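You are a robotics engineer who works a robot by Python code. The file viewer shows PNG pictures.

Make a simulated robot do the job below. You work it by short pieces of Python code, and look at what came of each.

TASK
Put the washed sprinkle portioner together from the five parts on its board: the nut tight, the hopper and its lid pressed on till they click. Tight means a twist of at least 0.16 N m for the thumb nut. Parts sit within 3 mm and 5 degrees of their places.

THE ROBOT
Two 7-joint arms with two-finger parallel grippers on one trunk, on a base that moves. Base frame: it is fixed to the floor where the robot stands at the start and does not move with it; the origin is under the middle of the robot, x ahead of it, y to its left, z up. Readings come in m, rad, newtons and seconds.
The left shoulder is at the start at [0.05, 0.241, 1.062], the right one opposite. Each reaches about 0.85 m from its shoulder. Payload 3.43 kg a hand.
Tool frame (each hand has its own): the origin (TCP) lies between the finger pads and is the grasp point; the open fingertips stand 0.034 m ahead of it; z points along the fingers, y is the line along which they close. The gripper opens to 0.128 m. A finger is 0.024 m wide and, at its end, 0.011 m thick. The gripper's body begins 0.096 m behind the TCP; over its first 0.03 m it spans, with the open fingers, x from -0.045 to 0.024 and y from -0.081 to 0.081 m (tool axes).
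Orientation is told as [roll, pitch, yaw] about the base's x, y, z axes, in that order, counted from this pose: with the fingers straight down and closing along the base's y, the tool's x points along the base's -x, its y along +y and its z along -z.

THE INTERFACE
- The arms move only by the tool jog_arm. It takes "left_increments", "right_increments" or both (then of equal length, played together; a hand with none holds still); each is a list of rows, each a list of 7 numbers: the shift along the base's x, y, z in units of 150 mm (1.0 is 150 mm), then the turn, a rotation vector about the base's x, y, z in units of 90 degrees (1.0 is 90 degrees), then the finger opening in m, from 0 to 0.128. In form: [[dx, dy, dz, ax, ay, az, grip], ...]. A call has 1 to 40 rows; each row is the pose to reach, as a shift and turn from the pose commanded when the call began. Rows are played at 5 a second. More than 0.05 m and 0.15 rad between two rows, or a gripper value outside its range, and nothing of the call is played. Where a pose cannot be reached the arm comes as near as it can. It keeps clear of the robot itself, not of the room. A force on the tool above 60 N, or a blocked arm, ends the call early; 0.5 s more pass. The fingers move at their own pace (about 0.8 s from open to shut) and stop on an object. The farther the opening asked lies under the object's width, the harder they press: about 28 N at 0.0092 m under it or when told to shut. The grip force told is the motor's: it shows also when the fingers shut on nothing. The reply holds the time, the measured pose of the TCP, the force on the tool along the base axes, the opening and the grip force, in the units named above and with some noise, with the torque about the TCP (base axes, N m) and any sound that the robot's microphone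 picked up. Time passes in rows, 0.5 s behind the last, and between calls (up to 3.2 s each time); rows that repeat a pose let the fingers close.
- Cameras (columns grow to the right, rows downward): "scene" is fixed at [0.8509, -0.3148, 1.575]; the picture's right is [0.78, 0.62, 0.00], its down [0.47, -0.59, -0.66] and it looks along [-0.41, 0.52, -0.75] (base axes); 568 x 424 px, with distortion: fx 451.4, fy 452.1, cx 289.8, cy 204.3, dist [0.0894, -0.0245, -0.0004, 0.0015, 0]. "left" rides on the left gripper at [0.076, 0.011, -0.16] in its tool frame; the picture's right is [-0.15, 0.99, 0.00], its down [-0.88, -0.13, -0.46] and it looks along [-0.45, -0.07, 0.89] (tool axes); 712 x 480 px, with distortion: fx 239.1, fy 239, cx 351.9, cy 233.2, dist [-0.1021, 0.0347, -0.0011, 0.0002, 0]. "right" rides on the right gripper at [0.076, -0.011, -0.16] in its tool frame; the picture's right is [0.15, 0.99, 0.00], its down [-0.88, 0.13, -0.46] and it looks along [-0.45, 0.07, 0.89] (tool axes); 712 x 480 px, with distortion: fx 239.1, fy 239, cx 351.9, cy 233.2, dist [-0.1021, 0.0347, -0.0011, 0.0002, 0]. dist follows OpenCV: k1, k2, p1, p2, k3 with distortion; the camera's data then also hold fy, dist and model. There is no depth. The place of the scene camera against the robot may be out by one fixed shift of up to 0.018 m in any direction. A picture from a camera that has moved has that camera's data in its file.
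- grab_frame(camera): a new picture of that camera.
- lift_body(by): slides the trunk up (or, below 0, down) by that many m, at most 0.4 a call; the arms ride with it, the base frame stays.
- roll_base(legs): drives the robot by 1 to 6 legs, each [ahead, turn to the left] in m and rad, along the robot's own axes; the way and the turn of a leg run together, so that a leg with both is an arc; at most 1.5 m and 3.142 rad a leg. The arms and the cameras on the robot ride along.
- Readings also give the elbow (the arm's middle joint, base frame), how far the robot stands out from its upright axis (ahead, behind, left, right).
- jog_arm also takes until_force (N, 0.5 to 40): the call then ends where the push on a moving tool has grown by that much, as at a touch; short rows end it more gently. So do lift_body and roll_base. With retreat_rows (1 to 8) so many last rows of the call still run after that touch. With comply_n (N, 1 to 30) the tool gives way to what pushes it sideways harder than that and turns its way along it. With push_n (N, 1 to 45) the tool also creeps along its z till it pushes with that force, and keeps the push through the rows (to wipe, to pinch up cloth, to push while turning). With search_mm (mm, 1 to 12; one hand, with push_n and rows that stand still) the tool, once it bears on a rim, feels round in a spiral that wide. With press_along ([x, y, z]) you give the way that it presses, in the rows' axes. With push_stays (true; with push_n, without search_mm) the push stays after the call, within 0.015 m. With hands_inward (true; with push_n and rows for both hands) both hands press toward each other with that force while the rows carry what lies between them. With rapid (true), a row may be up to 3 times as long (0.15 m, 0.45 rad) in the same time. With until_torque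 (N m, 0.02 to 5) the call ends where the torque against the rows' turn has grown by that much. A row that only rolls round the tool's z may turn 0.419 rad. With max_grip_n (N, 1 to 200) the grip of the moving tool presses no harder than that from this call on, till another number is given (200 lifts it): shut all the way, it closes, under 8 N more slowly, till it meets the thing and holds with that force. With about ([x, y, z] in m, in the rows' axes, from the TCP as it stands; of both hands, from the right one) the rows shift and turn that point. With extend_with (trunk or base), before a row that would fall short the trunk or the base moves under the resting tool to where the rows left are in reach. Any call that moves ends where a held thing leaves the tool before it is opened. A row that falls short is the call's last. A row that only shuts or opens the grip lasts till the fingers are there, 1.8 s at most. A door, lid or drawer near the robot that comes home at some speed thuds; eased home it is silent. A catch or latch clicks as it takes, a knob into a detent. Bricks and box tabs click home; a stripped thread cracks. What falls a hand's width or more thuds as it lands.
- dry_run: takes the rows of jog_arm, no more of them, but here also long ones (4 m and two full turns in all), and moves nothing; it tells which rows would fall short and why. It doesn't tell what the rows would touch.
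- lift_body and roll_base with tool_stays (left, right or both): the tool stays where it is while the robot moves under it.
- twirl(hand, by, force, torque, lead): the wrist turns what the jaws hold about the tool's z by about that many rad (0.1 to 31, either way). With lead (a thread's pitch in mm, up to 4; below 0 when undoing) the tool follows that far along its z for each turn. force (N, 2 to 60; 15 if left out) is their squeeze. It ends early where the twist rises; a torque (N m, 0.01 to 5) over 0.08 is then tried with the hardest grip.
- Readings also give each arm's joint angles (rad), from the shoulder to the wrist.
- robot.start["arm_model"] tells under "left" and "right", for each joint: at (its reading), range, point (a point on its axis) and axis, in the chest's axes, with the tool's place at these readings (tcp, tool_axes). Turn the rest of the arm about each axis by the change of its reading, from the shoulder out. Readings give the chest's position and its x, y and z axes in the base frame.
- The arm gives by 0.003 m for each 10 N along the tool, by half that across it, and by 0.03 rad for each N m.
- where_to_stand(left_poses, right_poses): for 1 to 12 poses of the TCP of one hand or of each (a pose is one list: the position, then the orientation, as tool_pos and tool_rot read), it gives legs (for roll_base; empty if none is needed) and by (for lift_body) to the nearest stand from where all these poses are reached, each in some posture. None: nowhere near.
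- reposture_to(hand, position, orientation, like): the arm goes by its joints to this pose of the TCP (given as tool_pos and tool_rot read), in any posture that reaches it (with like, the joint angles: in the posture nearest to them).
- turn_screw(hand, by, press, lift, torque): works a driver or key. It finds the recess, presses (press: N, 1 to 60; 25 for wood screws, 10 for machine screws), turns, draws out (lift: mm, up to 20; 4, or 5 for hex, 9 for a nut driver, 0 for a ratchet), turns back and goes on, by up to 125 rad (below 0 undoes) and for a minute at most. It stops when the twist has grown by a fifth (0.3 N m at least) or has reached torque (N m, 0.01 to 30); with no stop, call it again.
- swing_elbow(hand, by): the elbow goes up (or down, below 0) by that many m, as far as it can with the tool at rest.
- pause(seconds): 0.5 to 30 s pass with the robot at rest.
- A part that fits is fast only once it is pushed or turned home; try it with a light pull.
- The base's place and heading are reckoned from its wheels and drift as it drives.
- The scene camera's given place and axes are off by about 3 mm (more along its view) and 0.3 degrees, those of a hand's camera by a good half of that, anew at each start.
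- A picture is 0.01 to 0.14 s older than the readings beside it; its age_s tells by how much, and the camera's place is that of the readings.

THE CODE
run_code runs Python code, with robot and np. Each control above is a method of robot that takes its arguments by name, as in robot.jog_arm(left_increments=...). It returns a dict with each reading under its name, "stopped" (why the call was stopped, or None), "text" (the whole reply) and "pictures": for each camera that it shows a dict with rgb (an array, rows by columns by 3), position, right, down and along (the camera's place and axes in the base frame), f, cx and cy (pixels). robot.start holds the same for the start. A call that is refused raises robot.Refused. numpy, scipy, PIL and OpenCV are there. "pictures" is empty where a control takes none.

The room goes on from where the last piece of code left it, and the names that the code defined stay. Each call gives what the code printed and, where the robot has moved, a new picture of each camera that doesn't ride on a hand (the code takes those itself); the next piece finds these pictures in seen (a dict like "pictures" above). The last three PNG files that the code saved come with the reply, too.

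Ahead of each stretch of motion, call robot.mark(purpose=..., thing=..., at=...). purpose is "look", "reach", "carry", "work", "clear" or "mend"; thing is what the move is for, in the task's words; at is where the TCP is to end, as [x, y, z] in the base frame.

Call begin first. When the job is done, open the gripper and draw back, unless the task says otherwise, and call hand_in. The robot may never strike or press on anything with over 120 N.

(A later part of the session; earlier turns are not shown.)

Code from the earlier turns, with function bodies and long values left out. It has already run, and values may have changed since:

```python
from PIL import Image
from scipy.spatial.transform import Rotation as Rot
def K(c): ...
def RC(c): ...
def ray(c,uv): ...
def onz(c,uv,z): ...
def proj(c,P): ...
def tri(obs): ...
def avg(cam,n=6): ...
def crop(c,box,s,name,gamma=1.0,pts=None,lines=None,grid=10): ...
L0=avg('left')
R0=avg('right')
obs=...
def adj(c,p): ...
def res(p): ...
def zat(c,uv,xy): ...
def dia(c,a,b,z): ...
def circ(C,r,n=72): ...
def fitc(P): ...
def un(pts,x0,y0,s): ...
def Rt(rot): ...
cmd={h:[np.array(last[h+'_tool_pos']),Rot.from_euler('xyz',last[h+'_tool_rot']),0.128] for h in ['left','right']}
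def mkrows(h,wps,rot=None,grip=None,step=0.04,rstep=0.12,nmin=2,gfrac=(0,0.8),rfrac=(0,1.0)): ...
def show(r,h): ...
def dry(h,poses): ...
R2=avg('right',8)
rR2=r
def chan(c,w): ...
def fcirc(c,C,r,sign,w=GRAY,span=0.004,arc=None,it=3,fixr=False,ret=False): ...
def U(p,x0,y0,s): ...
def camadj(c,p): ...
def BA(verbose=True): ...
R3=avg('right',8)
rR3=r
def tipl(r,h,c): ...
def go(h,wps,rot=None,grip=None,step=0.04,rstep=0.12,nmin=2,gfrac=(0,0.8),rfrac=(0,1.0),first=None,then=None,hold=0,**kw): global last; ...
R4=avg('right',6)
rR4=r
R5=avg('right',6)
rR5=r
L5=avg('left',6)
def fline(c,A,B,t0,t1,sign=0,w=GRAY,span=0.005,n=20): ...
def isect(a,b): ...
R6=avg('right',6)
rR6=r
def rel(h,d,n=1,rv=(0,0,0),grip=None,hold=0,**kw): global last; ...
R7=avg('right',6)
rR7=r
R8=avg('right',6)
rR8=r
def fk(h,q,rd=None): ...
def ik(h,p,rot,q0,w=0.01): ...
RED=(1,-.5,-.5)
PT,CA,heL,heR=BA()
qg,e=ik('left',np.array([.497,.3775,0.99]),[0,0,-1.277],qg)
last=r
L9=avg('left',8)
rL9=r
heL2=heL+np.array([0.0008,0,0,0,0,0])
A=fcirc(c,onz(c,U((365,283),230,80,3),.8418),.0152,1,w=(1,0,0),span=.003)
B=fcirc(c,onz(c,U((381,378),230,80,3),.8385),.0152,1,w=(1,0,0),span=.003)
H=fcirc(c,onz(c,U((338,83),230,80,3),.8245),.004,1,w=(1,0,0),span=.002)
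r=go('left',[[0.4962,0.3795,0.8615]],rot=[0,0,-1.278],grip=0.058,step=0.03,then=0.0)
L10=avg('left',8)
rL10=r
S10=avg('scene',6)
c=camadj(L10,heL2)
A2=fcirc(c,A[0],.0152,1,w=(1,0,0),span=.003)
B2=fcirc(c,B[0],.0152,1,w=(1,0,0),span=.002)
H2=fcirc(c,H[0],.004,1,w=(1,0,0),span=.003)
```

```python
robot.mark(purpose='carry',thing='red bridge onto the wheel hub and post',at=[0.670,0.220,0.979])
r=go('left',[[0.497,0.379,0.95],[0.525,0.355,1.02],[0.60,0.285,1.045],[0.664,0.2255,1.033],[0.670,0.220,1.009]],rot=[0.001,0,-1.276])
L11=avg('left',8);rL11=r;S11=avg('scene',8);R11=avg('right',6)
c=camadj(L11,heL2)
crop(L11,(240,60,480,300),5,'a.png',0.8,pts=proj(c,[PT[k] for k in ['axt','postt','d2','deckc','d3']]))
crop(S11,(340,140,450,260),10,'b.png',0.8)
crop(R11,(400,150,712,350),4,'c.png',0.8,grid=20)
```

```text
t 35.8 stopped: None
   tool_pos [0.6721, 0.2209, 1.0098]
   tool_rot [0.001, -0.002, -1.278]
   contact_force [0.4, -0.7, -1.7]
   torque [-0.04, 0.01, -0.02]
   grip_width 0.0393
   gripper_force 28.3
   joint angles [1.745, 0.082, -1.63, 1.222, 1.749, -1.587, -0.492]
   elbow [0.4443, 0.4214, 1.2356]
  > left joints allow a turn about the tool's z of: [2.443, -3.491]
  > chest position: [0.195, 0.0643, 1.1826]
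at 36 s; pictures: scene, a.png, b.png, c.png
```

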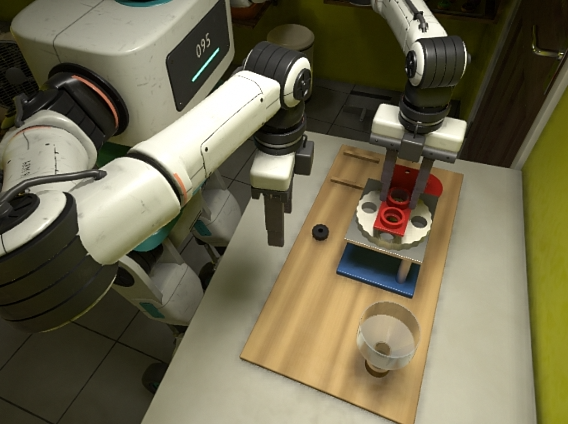

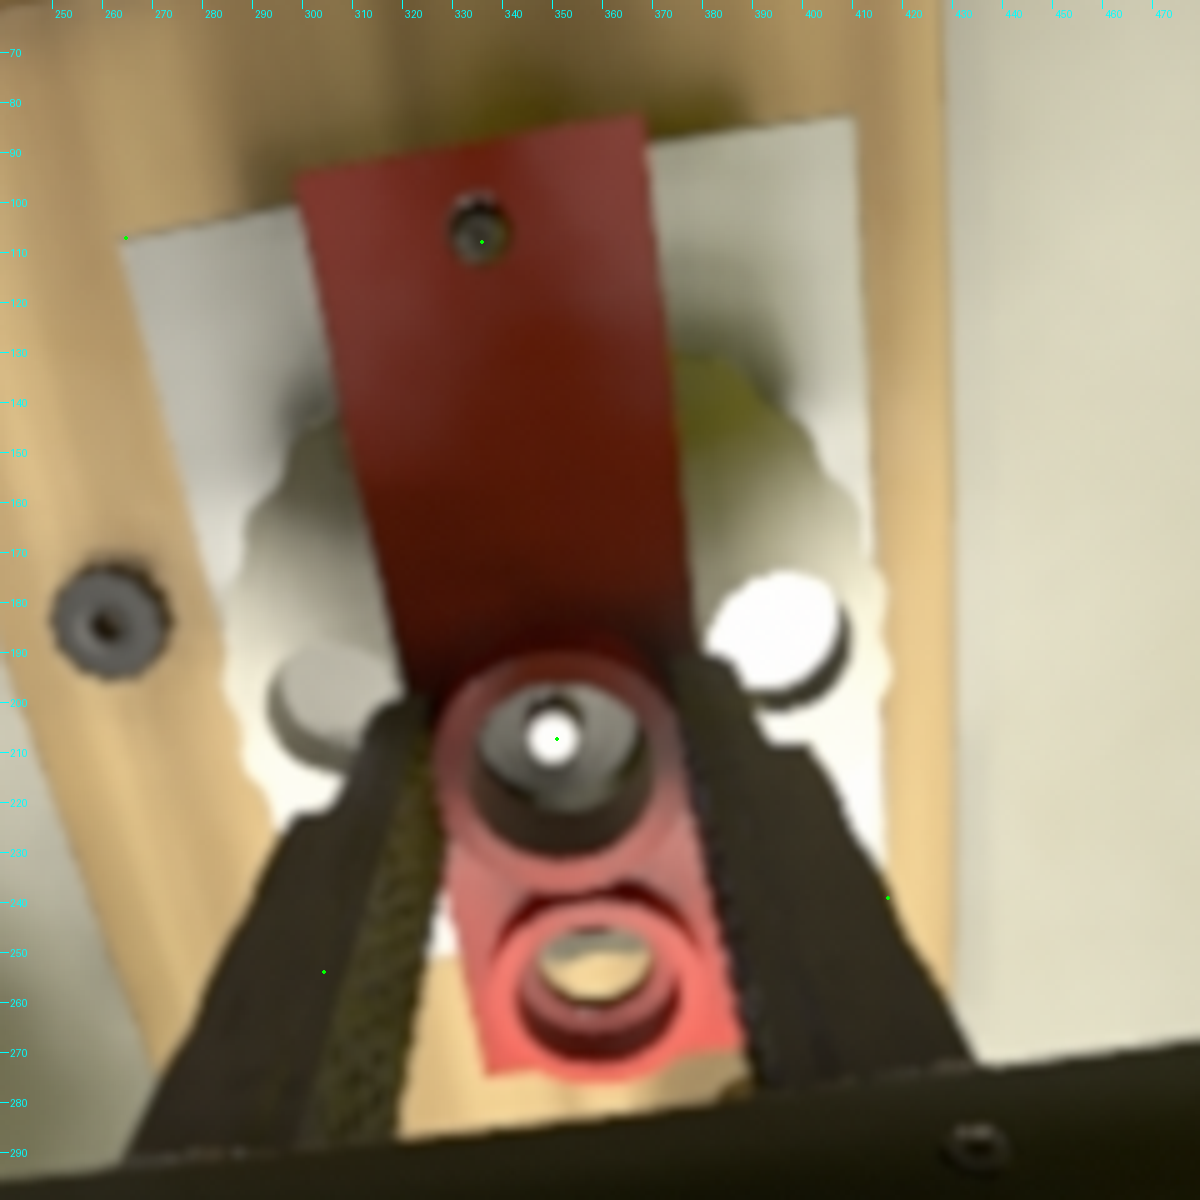

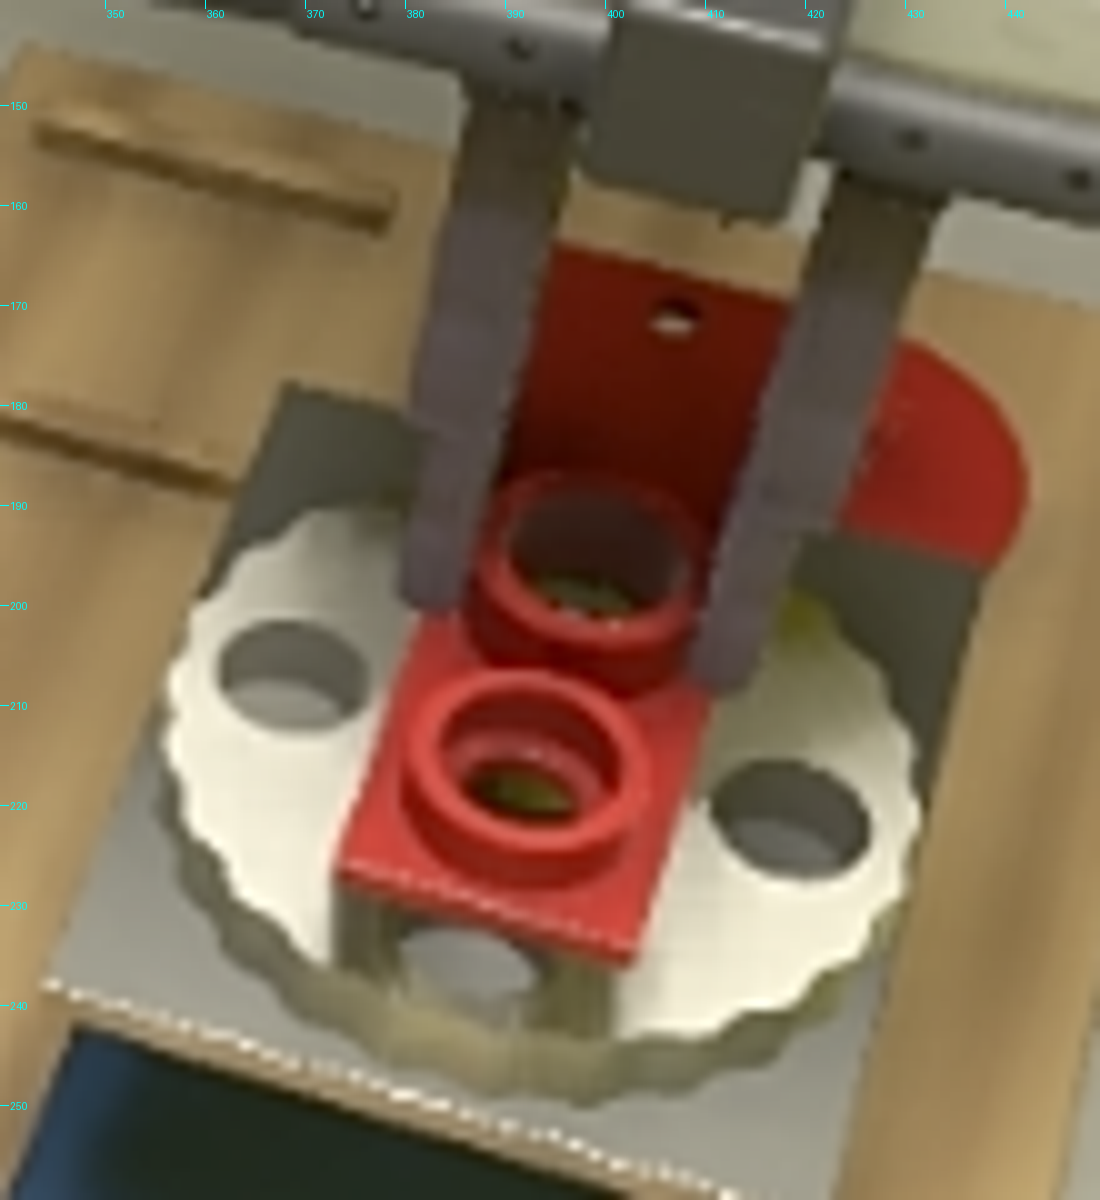

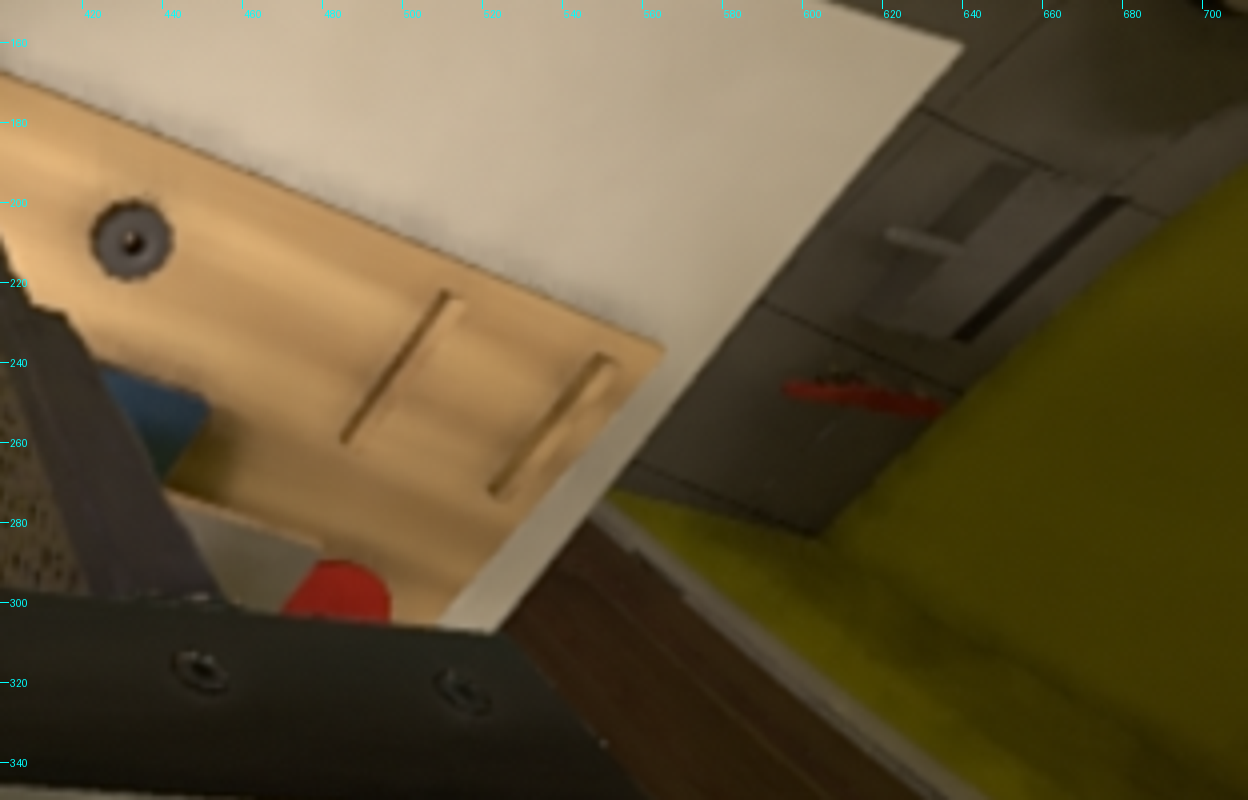

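```python
c10=camadj(L10,heL2);c=camadj(L11,heL2);dz=1.0098-0.861
A3=onz(c,proj(c10,A2[0]),.8418+dz);H3=onz(c,proj(c10,H2[0]),.8245+dz)
print('collar',A3,fcirc(c,A3,.0152,1,w=RED,span=.002),'hole',H3,fcirc(c,H3,.0044,1,w=RED,span=.002))
X=fcirc(c,PT['axt'],.0045,-1,span=.002);print('axle',X)
Pn=onz(c,U((477,236),240,60,5),.9504);print('pin',Pn,fcirc(c,Pn,.0032,-1,span=.0015))
print('d axle',X[0]-A3,'d pin',Pn-H3)
cS=dict(CA['S'],rgb=S11['rgb'])
print(fcirc(cS,A3,.0152,1,w=RED,span=.003),fcirc(cS,A3+[.0133,-.044,-.0033],.0152,1,w=(1,0,0),span=.003))
crop(L11,(315,88,355,125),20,'a.png',0.6,lines=[proj(c,circ(H3,.0044)),proj(c,circ(Pn,.0035))])
```

```text
collar [0.6704 0.2197 0.9906] (array([0.6704, 0.22  , 0.9906]), np.float64(0.015369693812627854), np.float64(0.00011099127160726485), 72) hole [0.6471 0.2975 0.9733] (array([0.6467, 0.2977, 0.9733]), np.float64(0.00455816848514559), np.float64(6.183449407948021e-05), 72)
axle (array([0.6692, 0.2184, 0.9705]), np.float64(0.004337063290082056), np.float64(0.00018717365030464922), 72)
pin [0.6452 0.2971 0.9504] (array([0.6457, 0.2967, 0.9504]), np.float64(0.0035672196157672705), np.float64(0.0001454778601648549), 72)
d axle [-0.0012 -0.0013 -0.0201] d pin [-0.0019 -0.0004 -0.0229]
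(array([0.6721, 0.2176, 0.9906]), np.float64(0.014815875911017226), np.float64(0.00023321879413956866), 72) (array([0.6854, 0.1733, 0.9873]), np.float64(0.015134922726274069), np.float64(0.00017492993369773186), 72)
at 36 s; pictures: a.png
```

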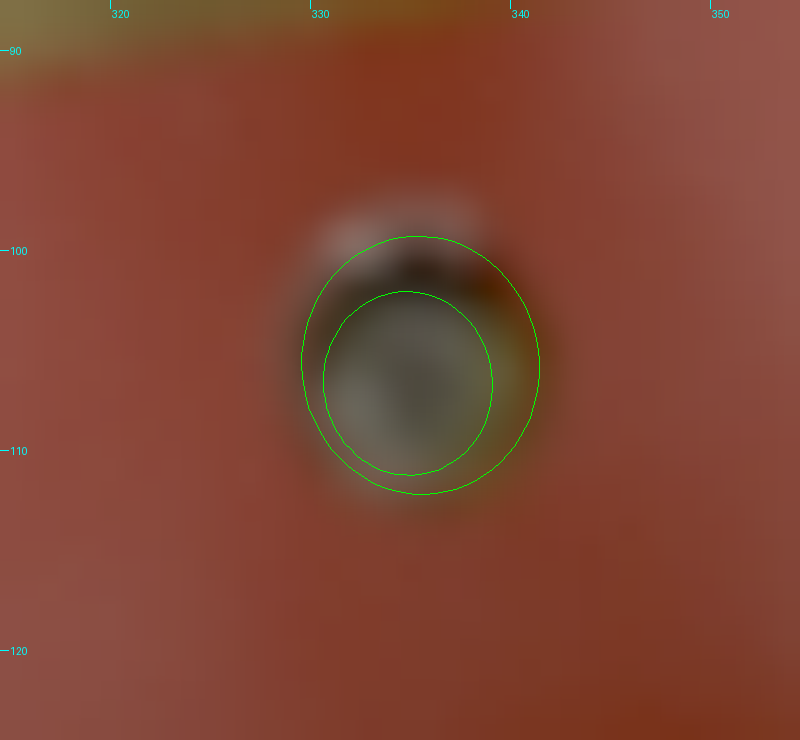

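```python
def rowsrel(h,ds,rv=(0,0,0),grip=None,**kw):
    global last
    g=cmd[h][2] if grip is None else grip
    rows=[[*map(float,np.array(d)/0.15),*map(float,np.array(rv)/(np.pi/2)),g] for d in ds]
    r=robot.jog_arm(**{h+'_increments':rows},**kw);last=r
    cmd[h]=[cmd[h][0]+np.array(ds[-1]),Rot.from_rotvec(rv)*cmd[h][1],g]
    if r['stopped'] or 'push_n' in kw or 'comply_n' in kw: cmd[h][0]=np.array(r[h+'_tool_pos'])
    show(r,h);return r
r=rowsrel('left',[[-.0013,-.0009,-z] for z in (.002,.005,.008,.012,.016,.02,.024,.028,.032,.036)],until_force=6)
L12=avg('left',8);rL12=r;S12=avg('scene',8)
c=camadj(L12,heL2);dz=r['left_tool_pos'][2]-0.861
A3=onz(c,proj(c10,A2[0]),.8418+dz);H3=onz(c,proj(c10,H2[0]),.8245+dz)
print('collar',A3,fcirc(c,A3,.0152,1,w=RED,span=.002),'hole',H3,fcirc(c,H3,.0044,1,w=RED,span=.002))
X=fcirc(c,PT['axt'],.0045,-1,span=.0025);print('axle',X)
crop(L12,(240,60,480,300),5,'a.png',0.8)
crop(S12,(340,140,450,260),10,'b.png',0.8)
```

```text
t 38.5 stopped: stopped in row 10 (left hand): the force on the tool changed by as much as was asked; the commanded pose now lies on the row's line, as far along as the tool got
   tool_pos [0.6684, 0.2203, 0.9785]
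   tool_rot [0.002, 0.0, -1.279]
   contact_force [0.6, -0.1, 0.9]
   torque [0.05, 0.02, -0.03]
   grip_width 0.0393
   gripper_force 27.6
   joint angles [1.693, 0.091, -1.648, 1.253, 1.703, -1.546, -0.475]
   elbow [0.4481, 0.4221, 1.2209]
  > left joints allow a turn about the tool's z of: [2.443, -3.491]
  > chest position: [0.1948, 0.0642, 1.1825]
  > stopped in row 10 (left hand): the force on the tool changed by as much as was asked; the commanded pose now lies on the row's line, as far along as the tool got
collar [0.6687 0.219  0.9593] (array([0.6693, 0.2187, 0.9593]), np.float64(0.015751874248121824), np.float64(0.00011519256197688524), 72) hole [0.6454 0.2971 0.942 ] (array([0.6451, 0.297 , 0.942 ]), np.float64(0.004727637846727693), np.float64(0.00014380457158943072), 72)
axle (array([0.6696, 0.2207, 0.9705]), np.float64(0.0023615613745925743), np.float64(0.00030222689045690987), 72)
at 38 s; pictures: scene, a.png, b.png
```

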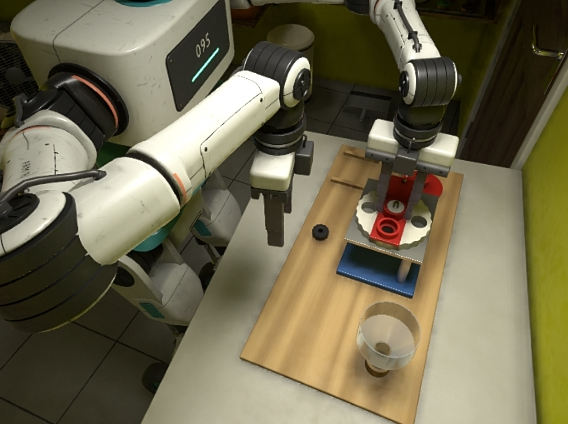

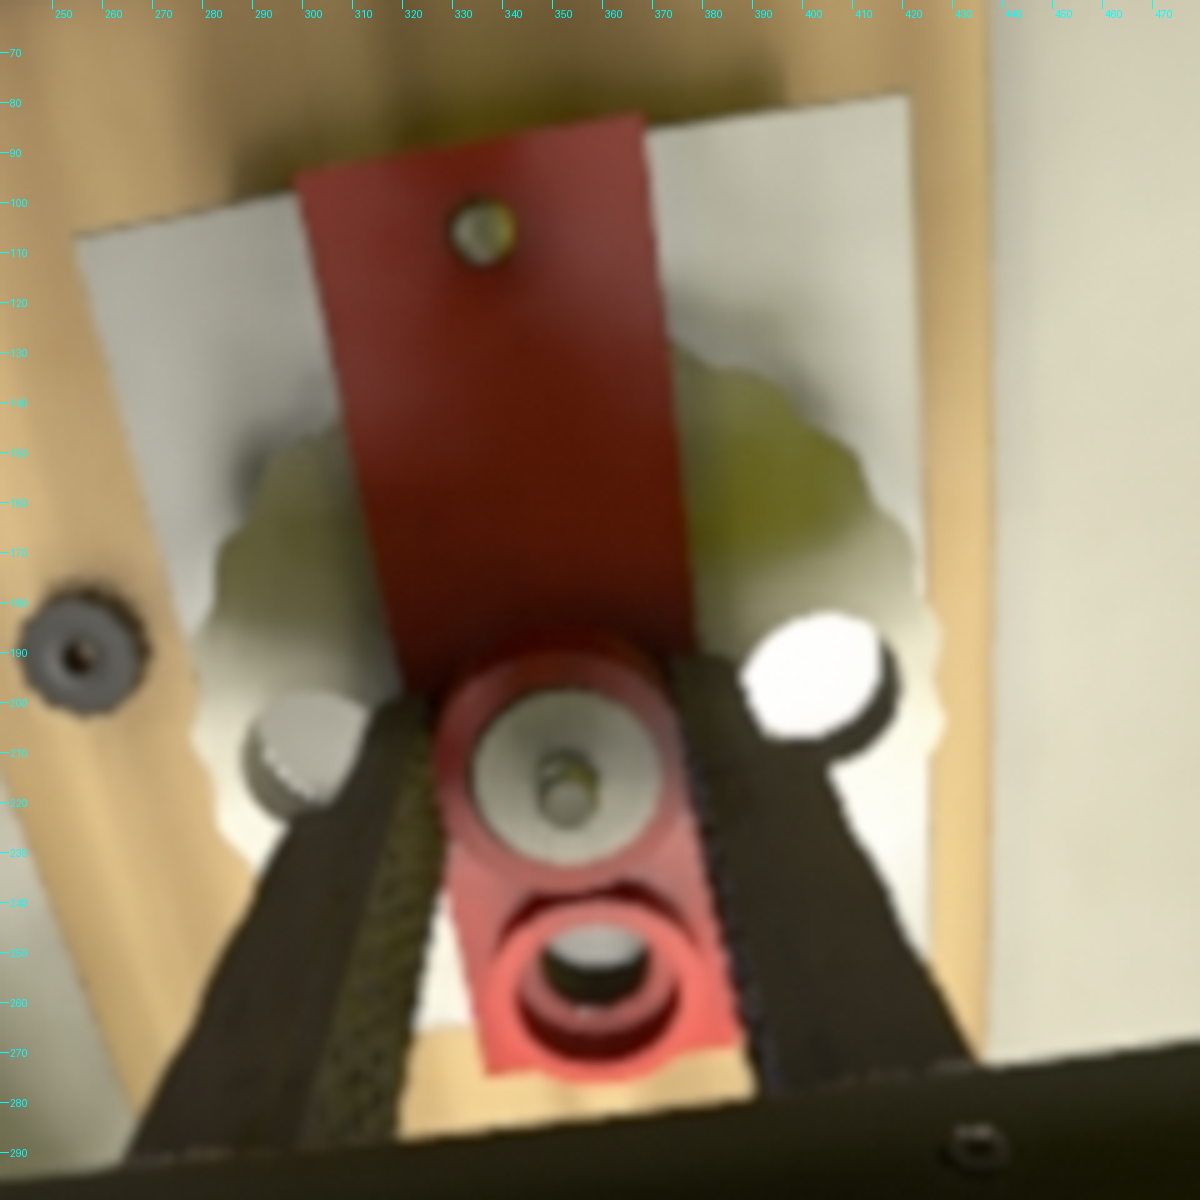

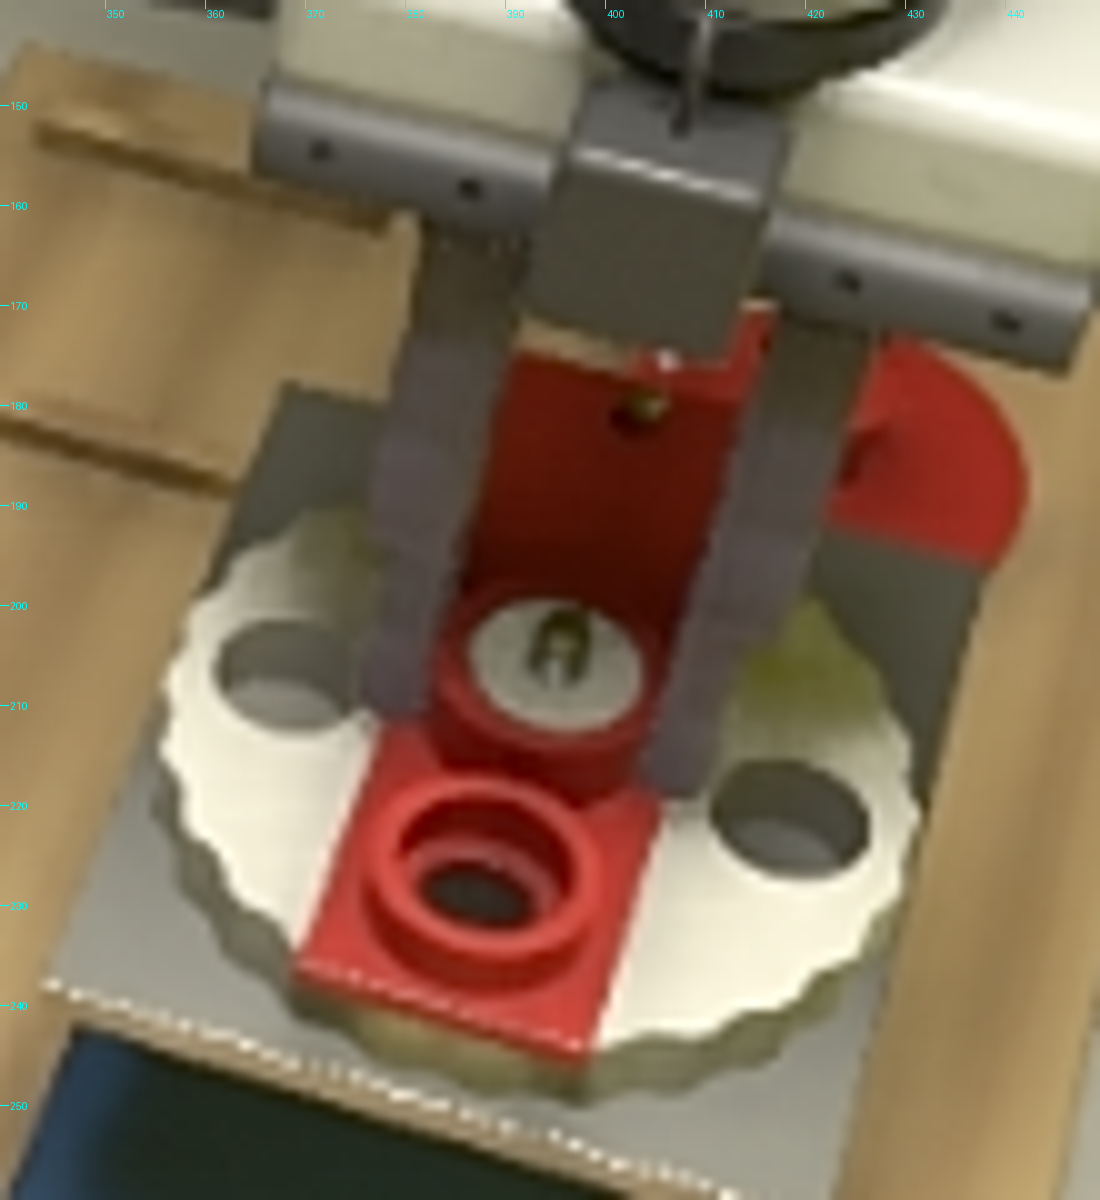

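```python
robot.mark(purpose='clear',thing='red bridge',at=[0.625,0.465,1.04])
r=go('left',[[0.668,0.224,1.03],[0.655,0.30,1.055],[0.625,0.465,1.04]],first=0.06)
L13=avg('left',6);rL13=r;S13=avg('scene',8)
c=camadj(R11,heR);print(fcirc(c,PT['nut'],.0175,1,w=(1,0,-.5),span=.003))
robot.mark(purpose='reach',thing='thumb nut',at=[0.5408,0.1789,0.8475])
r=go('right',[[0.545,0.13,1.0],[0.5405,0.1785,0.90]],rot=[0,0,0.4])
R14=avg('right',8);rR14=r
c=camadj(R14,heR)
N=fcirc(c,PT['nut'],.005,1,span=.003);N2=fcirc(c,PT['nut'],.0175,1,w=(1,0,-.5),span=.003,arc=[(-80,120)]);print(N,N2)
print('tool frame',Rt(r['right_tool_rot']).T@(N[0]-r['right_tool_pos']),(R14['position']-r['right_tool_pos'])@Rt(r['right_tool_rot']))
crop(R14,(280,140,430,290),7,'a.png',0.7,lines=[proj(c,circ(x[0],x[1])) for x in (N,N2)])
crop(S13,(340,160,450,260),10,'b.png',0.8)
```

```text
t 41.9 stopped: None
   tool_pos [0.626, 0.4637, 1.0402]
   tool_rot [0.002, -0.002, -1.279]
   contact_force [-0.1, 0.9, -0.3]
   torque [0.01, 0.01, 0.01]
   grip_width 0.0604
   gripper_force 0.1
   joint angles [1.773, 0.639, -1.592, 1.354, 1.709, -1.7, -0.906]
   elbow [0.344, 0.5543, 1.2351]
  > left joints allow a turn about the tool's z of: [2.094, -3.84]
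  > chest position: [0.1944, 0.065, 1.1823]
(array([0.54  , 0.1784, 0.8256]), np.float64(0.018196307109097046), np.float64(0.0006942262193747745), 72)
t 44.1 stopped: None
   tool_pos [0.5415, 0.1807, 0.9006]
   tool_rot [-0.005, -0.004, 0.397]
   contact_force [0.0, 0.0, -0.1]
   torque [-0.02, 0.0, -0.03]
   grip_width 0.0565
   gripper_force 0.1
   joint angles [1.761, 0.229, -1.916, 1.873, -1.478, 1.236, -1.59]
   elbow [0.6257, -0.0933, 1.2355]
  > right joints allow a turn about the tool's z of: [5.061, -1.396]
  > chest position: [0.196, 0.0655, 1.1823]
(array([0.5407, 0.1801, 0.8256]), np.float64(0.004677712144955711), np.float64(8.925295629410874e-05), 60) (array([0.5402, 0.1797, 0.8256]), np.float64(0.017303651148732783), np.float64(0.0002718071372079557), 50)
tool frame [0.0013 0.0002 0.075 ] [ 0.0757 -0.0108 -0.1586]
at 44 s; pictures: scene, a.png, b.png
```

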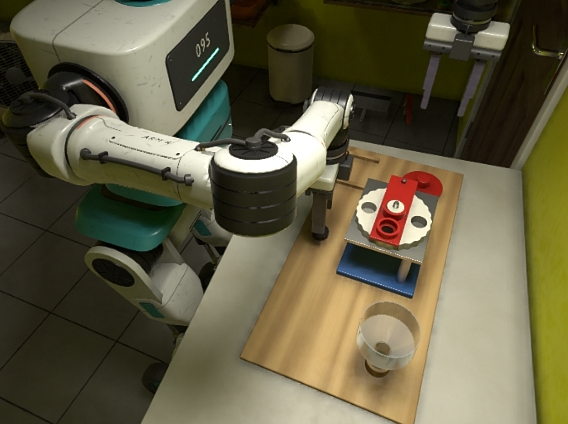

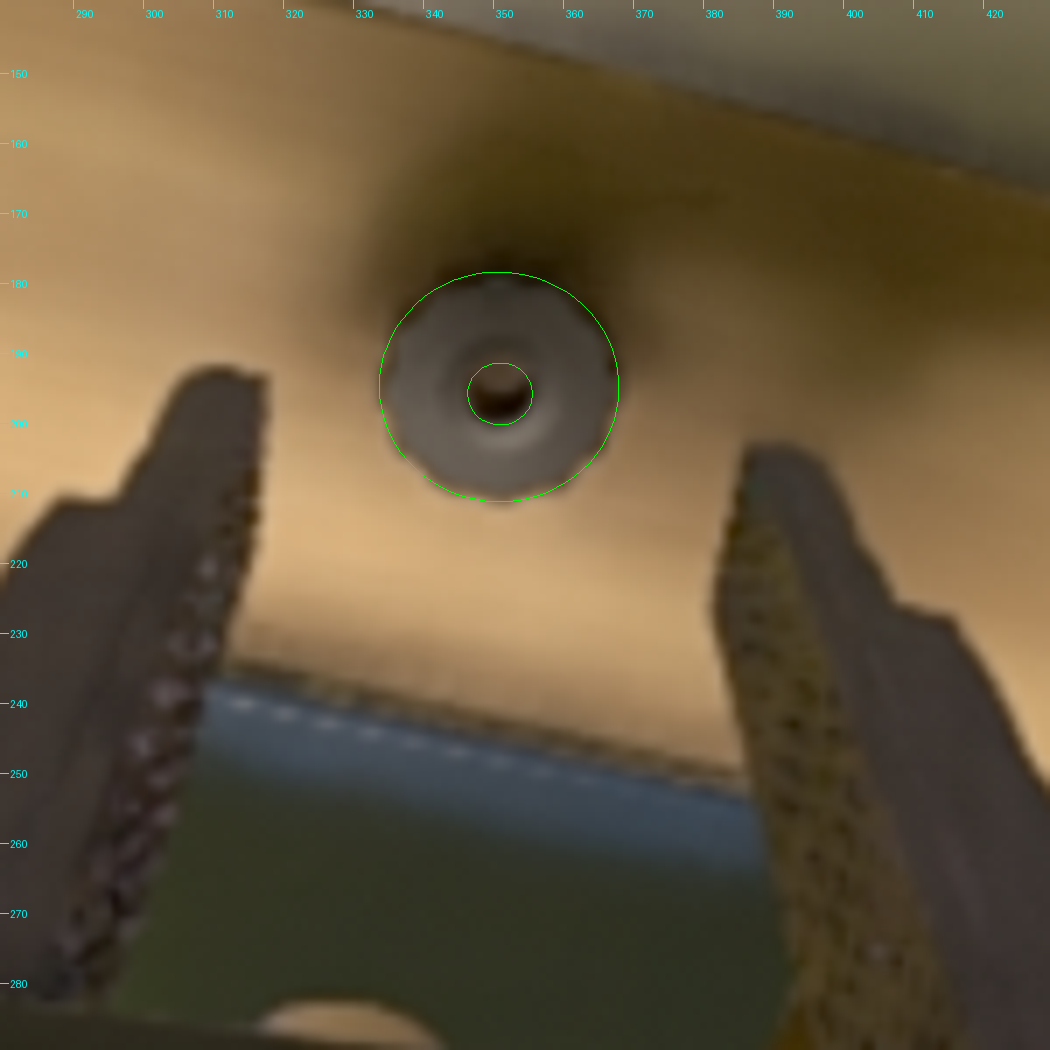

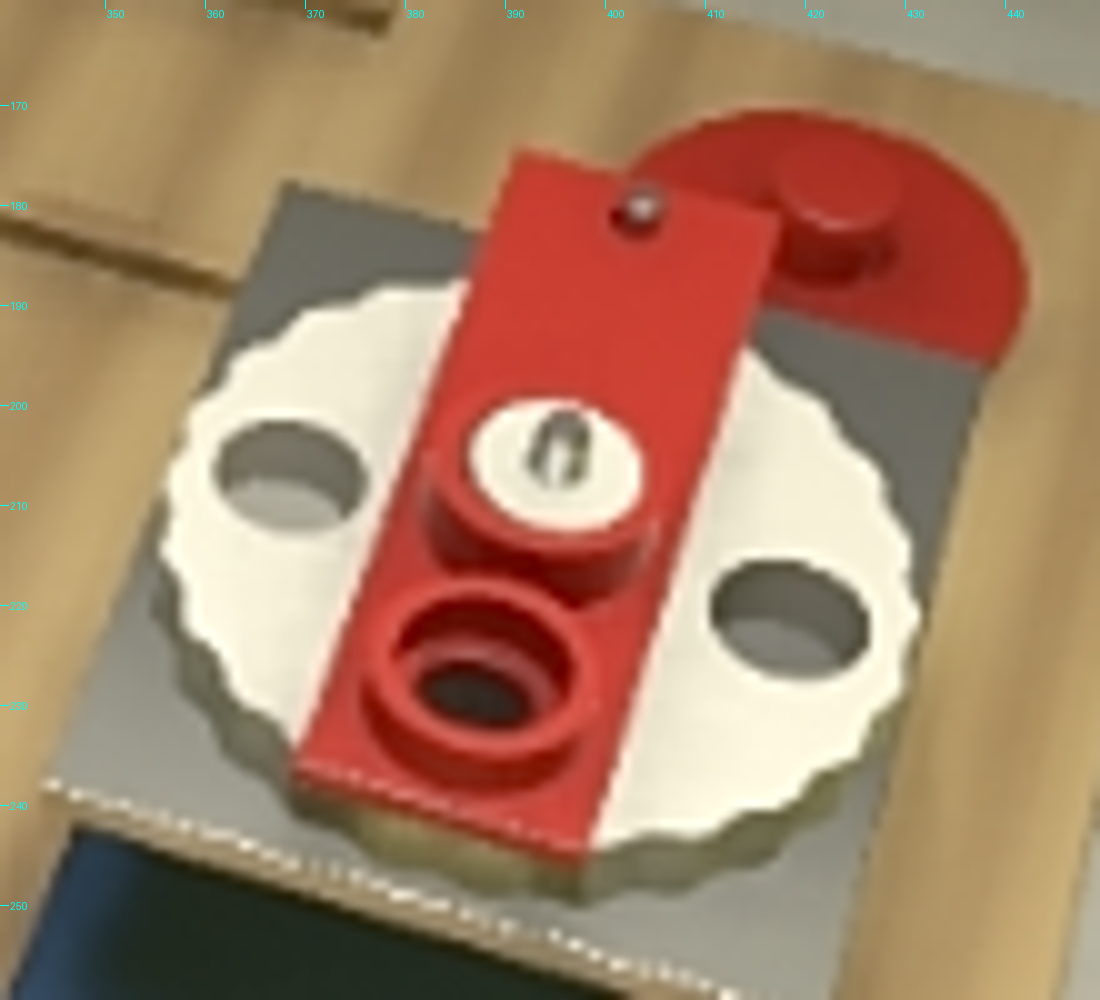

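```python
def toolcam(h,pairs,he):
    Rs=np.mean([RC(c)@Rt(r[h+'_tool_rot']) for r,c in pairs],0);ps=np.mean([(c['position']-np.array(r[h+'_tool_pos']))@Rt(r[h+'_tool_rot']) for r,c in pairs],0)
    print(ps,Rs)
    c=dict(pairs[0][1]);c.update(position=ps,right=Rs[0],down=Rs[1],along=Rs[2]);return camadj(c,he)
TR=toolcam('right',[(rR2,R2),(rR3,R3),(rR4,R4),(rR5,R5),(rR6,R6),(rR7,R7),(rR8,R8),(rR14,R14),(robot.start,R0)],heR)
TL=toolcam('left',[(rL9,L9),(rL10,L10),(rL11,L11),(rL12,L12),(rL13,L13),(robot.start,L0),(rR5,L5)],heL2)
print('wheel in hand',onz(TR,obs['hub']['R4'],0.0164),'nut',onz(TR,proj(c,N[0]),.0745),onz(TR,proj(c,N2[0]),.0745),'collar in left',onz(TL,proj(c10,A2[0]),.0192))
r=go('right',[[0.5397,0.1780,0.8475]],grip=0.05,step=0.018,then=0.0)
R15=avg('right',8);rR15=r
t=dict(TR,rgb=R15['rgb'])
N=fcirc(t,[0,0,.0225],.005,1,span=.003);N2=fcirc(t,[0,0,.0225],.0175,1,w=(1,0,-.5),span=.003,arc=[(120,240)],fixr=True);print(N,N2)
crop(R15,(280,140,430,290),7,'a.png',0.6,lines=[proj(t,circ(x[0],x[1])) for x in (N,N2)])
```

```text
[ 0.0756 -0.0111 -0.1604] [[ 0.1454  0.9894 -0.    ]
 [-0.8809  0.1294 -0.4553]
 [-0.4504  0.0662  0.8904]]
[ 0.0762  0.0109 -0.159 ] [[-0.1462  0.9893 -0.0017]
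 [-0.8804 -0.1309 -0.4558]
 [-0.4511 -0.0651  0.8901]]
wheel in hand [-0.0019 -0.0005  0.0164] nut [-0.0001  0.      0.0745] [ 0.0004 -0.0002  0.0745] collar in left [-0.0002 -0.0004  0.0192]
t 45.6 stopped: None
   tool_pos [0.5405, 0.1785, 0.8477]
   tool_rot [-0.004, 0.007, 0.4]
   contact_force [-0.6, -0.3, -0.3]
   torque [-0.01, 0.0, -0.01]
   grip_width 0.0179
   gripper_force 28.0
   joint angles [1.662, 0.208, -1.99, 1.834, -1.581, 1.166, -1.581]
   elbow [0.6272, -0.0821, 1.2026]
  > right joints allow a turn about the tool's z of: [4.538, -1.396]
  > chest position: [0.1962, 0.0657, 1.1822]
(array([-0.0034, -0.0055,  0.0225]), np.float64(0.004277634966636119), np.float64(0.0006125293273948776), 70) (array([0.0004, 0.0031, 0.0225]), 0.0175, np.float64(0.0004346652834181803), 28)
at 46 s; pictures: scene, a.png
```

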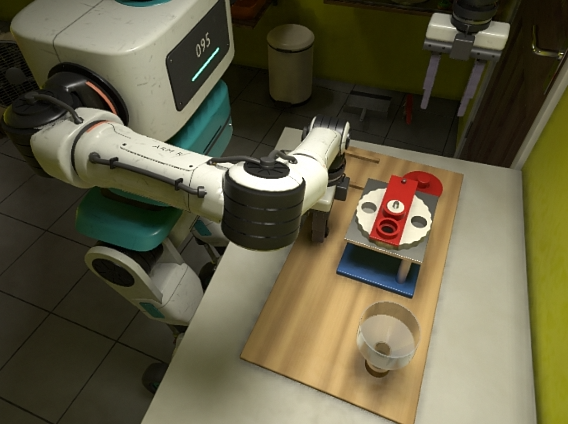

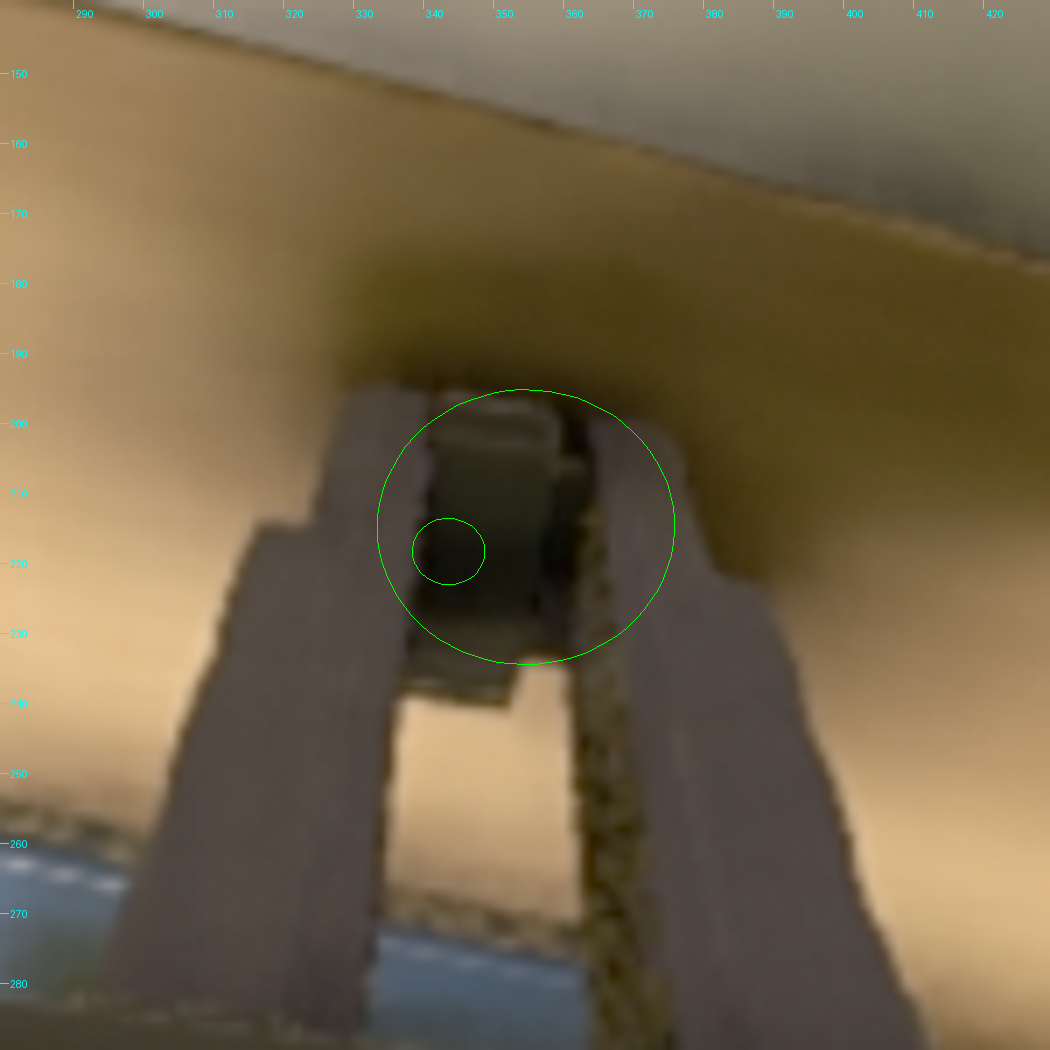

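```python
R15=avg('right',20);S15=avg('scene',20);L15=avg('left',8)
t=dict(TR,rgb=R15['rgb']*2.2)
w=.0179/2
crop(t,(315,180,390,255),15,'a.png',0.6,lines=[proj(TR,[[.012,s*w,-.03],[.012,s*w,.034],[-.012,s*w,.034],[-.012,s*w,-.03]]) for s in(1,-1)])
crop(dict(S15,rgb=S15['rgb']*1.5),(300,195,345,250),20,'b.png',0.6,lines=tipl(r,'right',CA['S']))
im=Image.new('RGB',(1500,1000))
for i,(cc,P) in enumerate([(CA['S'],0),(CA['R3'],0),(camadj(R4,heR),0),(camadj(L12,heL2),0),(CA['R7'],0),(CA['L1'],0)]):
    u,v=np.round(proj(cc,PT['nut'])).astype(int)
    crop(dict(cc,rgb=cc['rgb']*1.3),(u-25,v-25,u+25,v+25),10,'t.png',0.55);im.paste(Image.open('t.png'),(500*(i%3),500*(i//3)))
import os;os.remove('t.png');im.save('c.png')
```

```text
at 46 s; pictures: a.png, b.png, c.png
```

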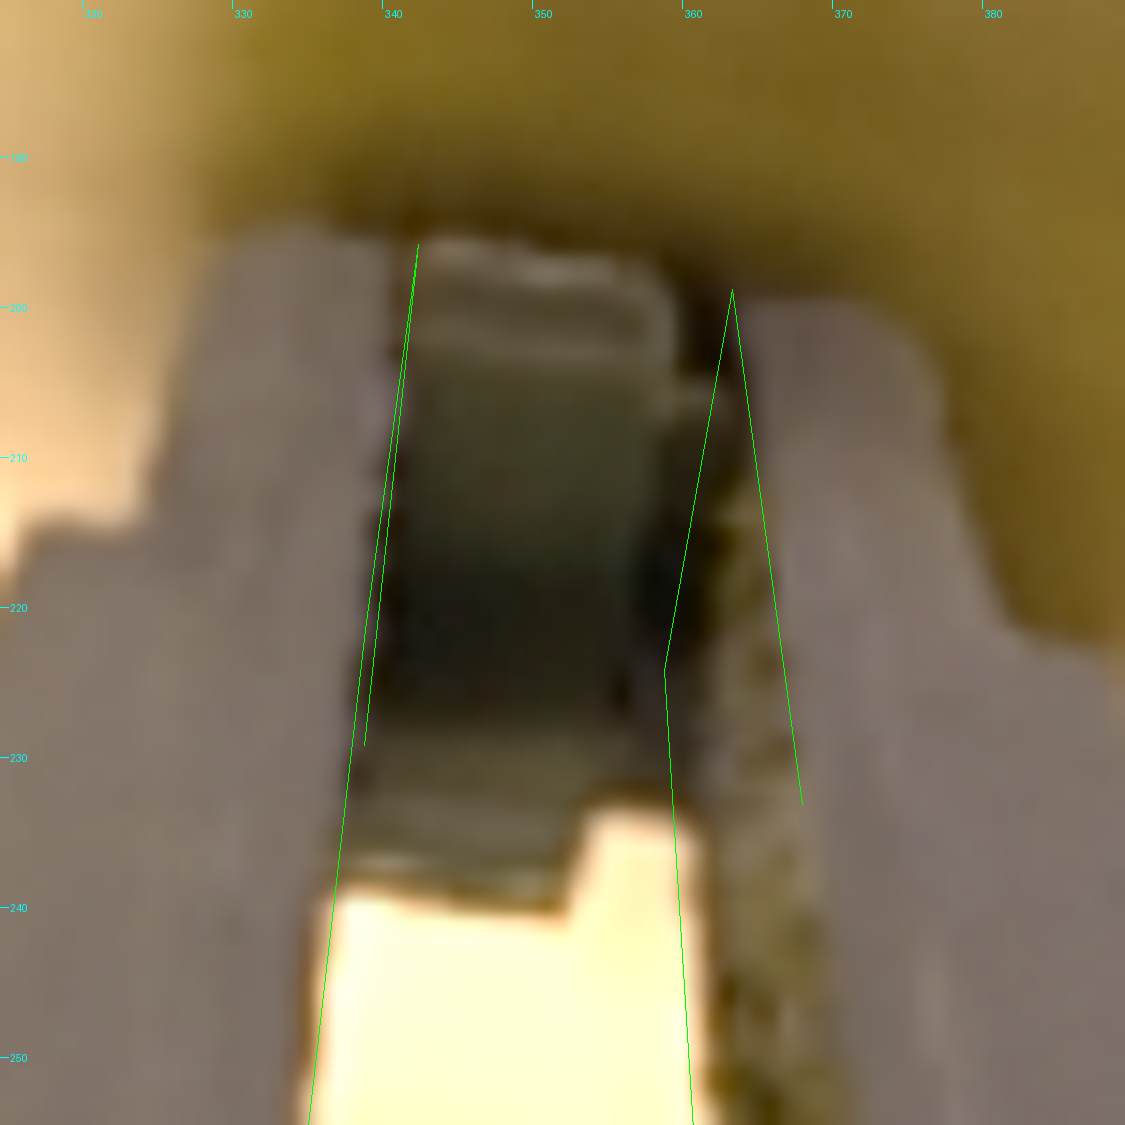

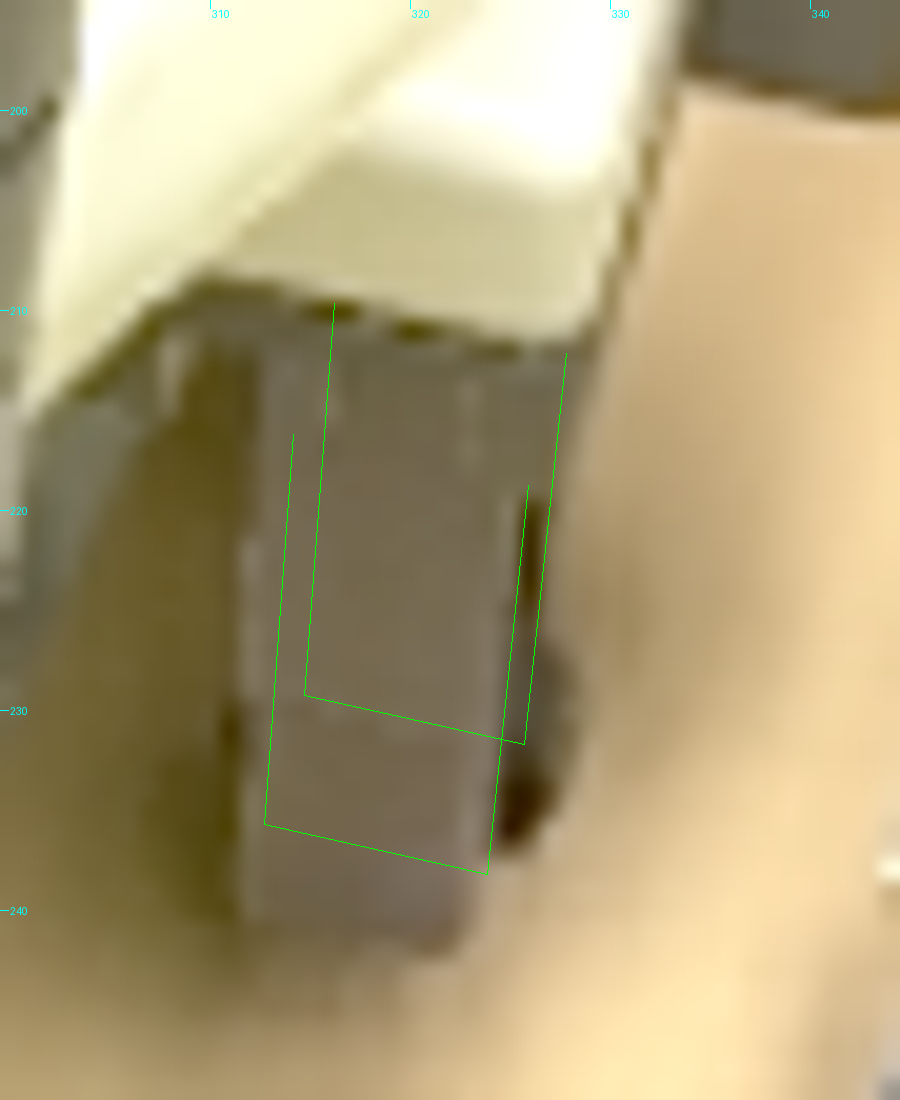

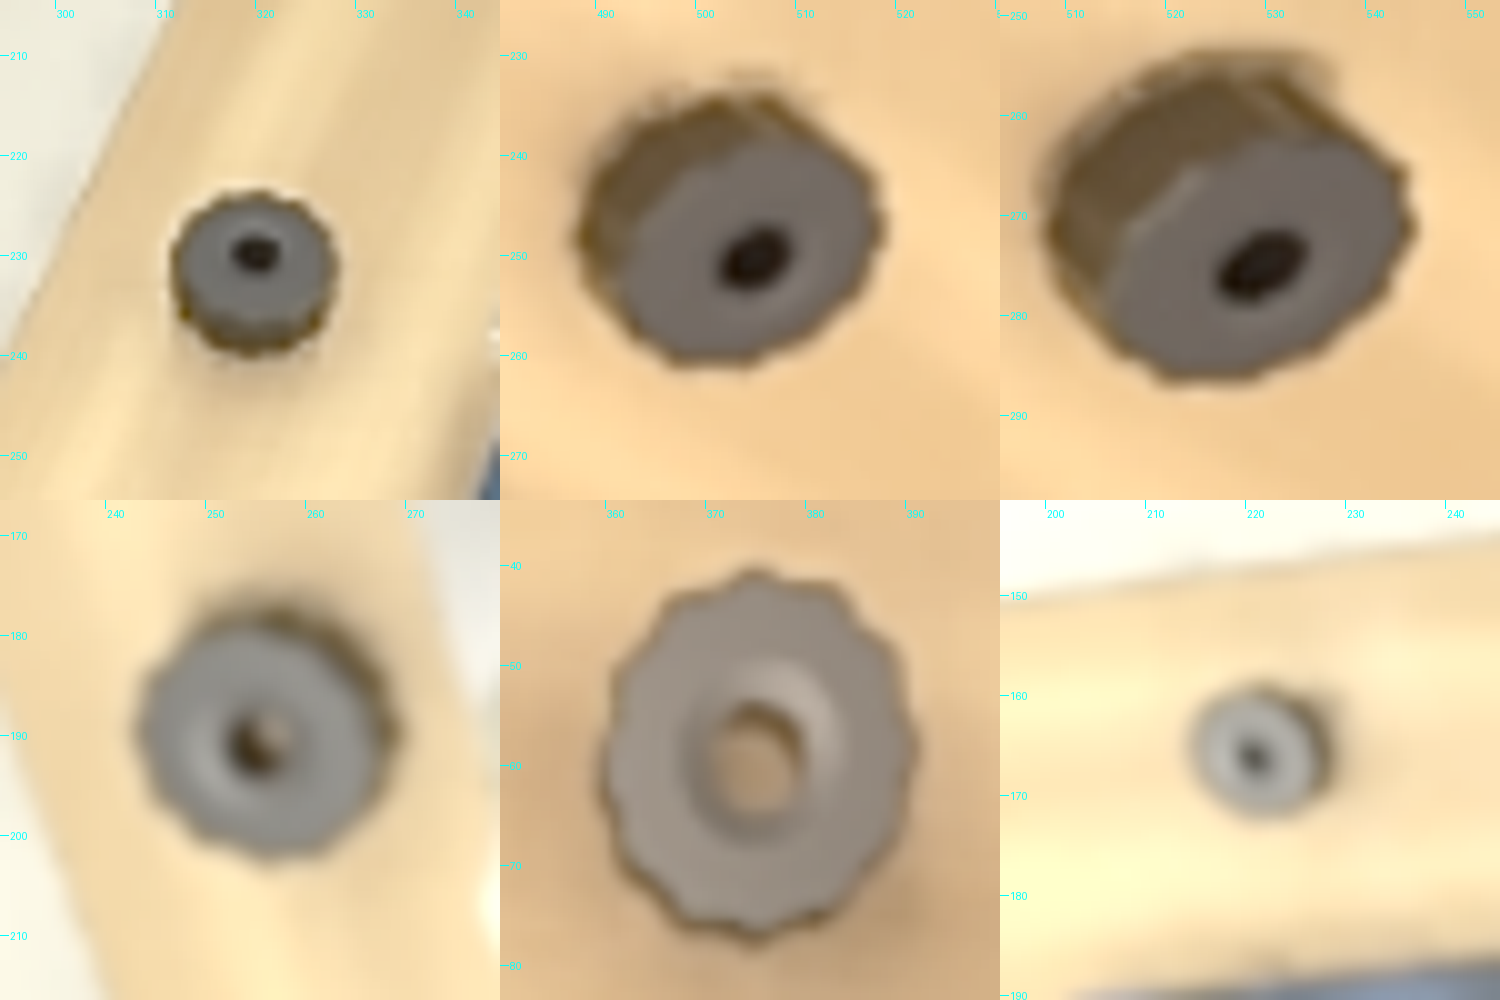

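```python
from scipy.spatial import ConvexHull
from skimage import measure
```

```text
Traceback (most recent call last):
  File "code31", line 3, in <module>
    from skimage import measure
ModuleNotFoundError: No module named 'skimage'
at 46 s; pictures: none, as the robot has not moved
```

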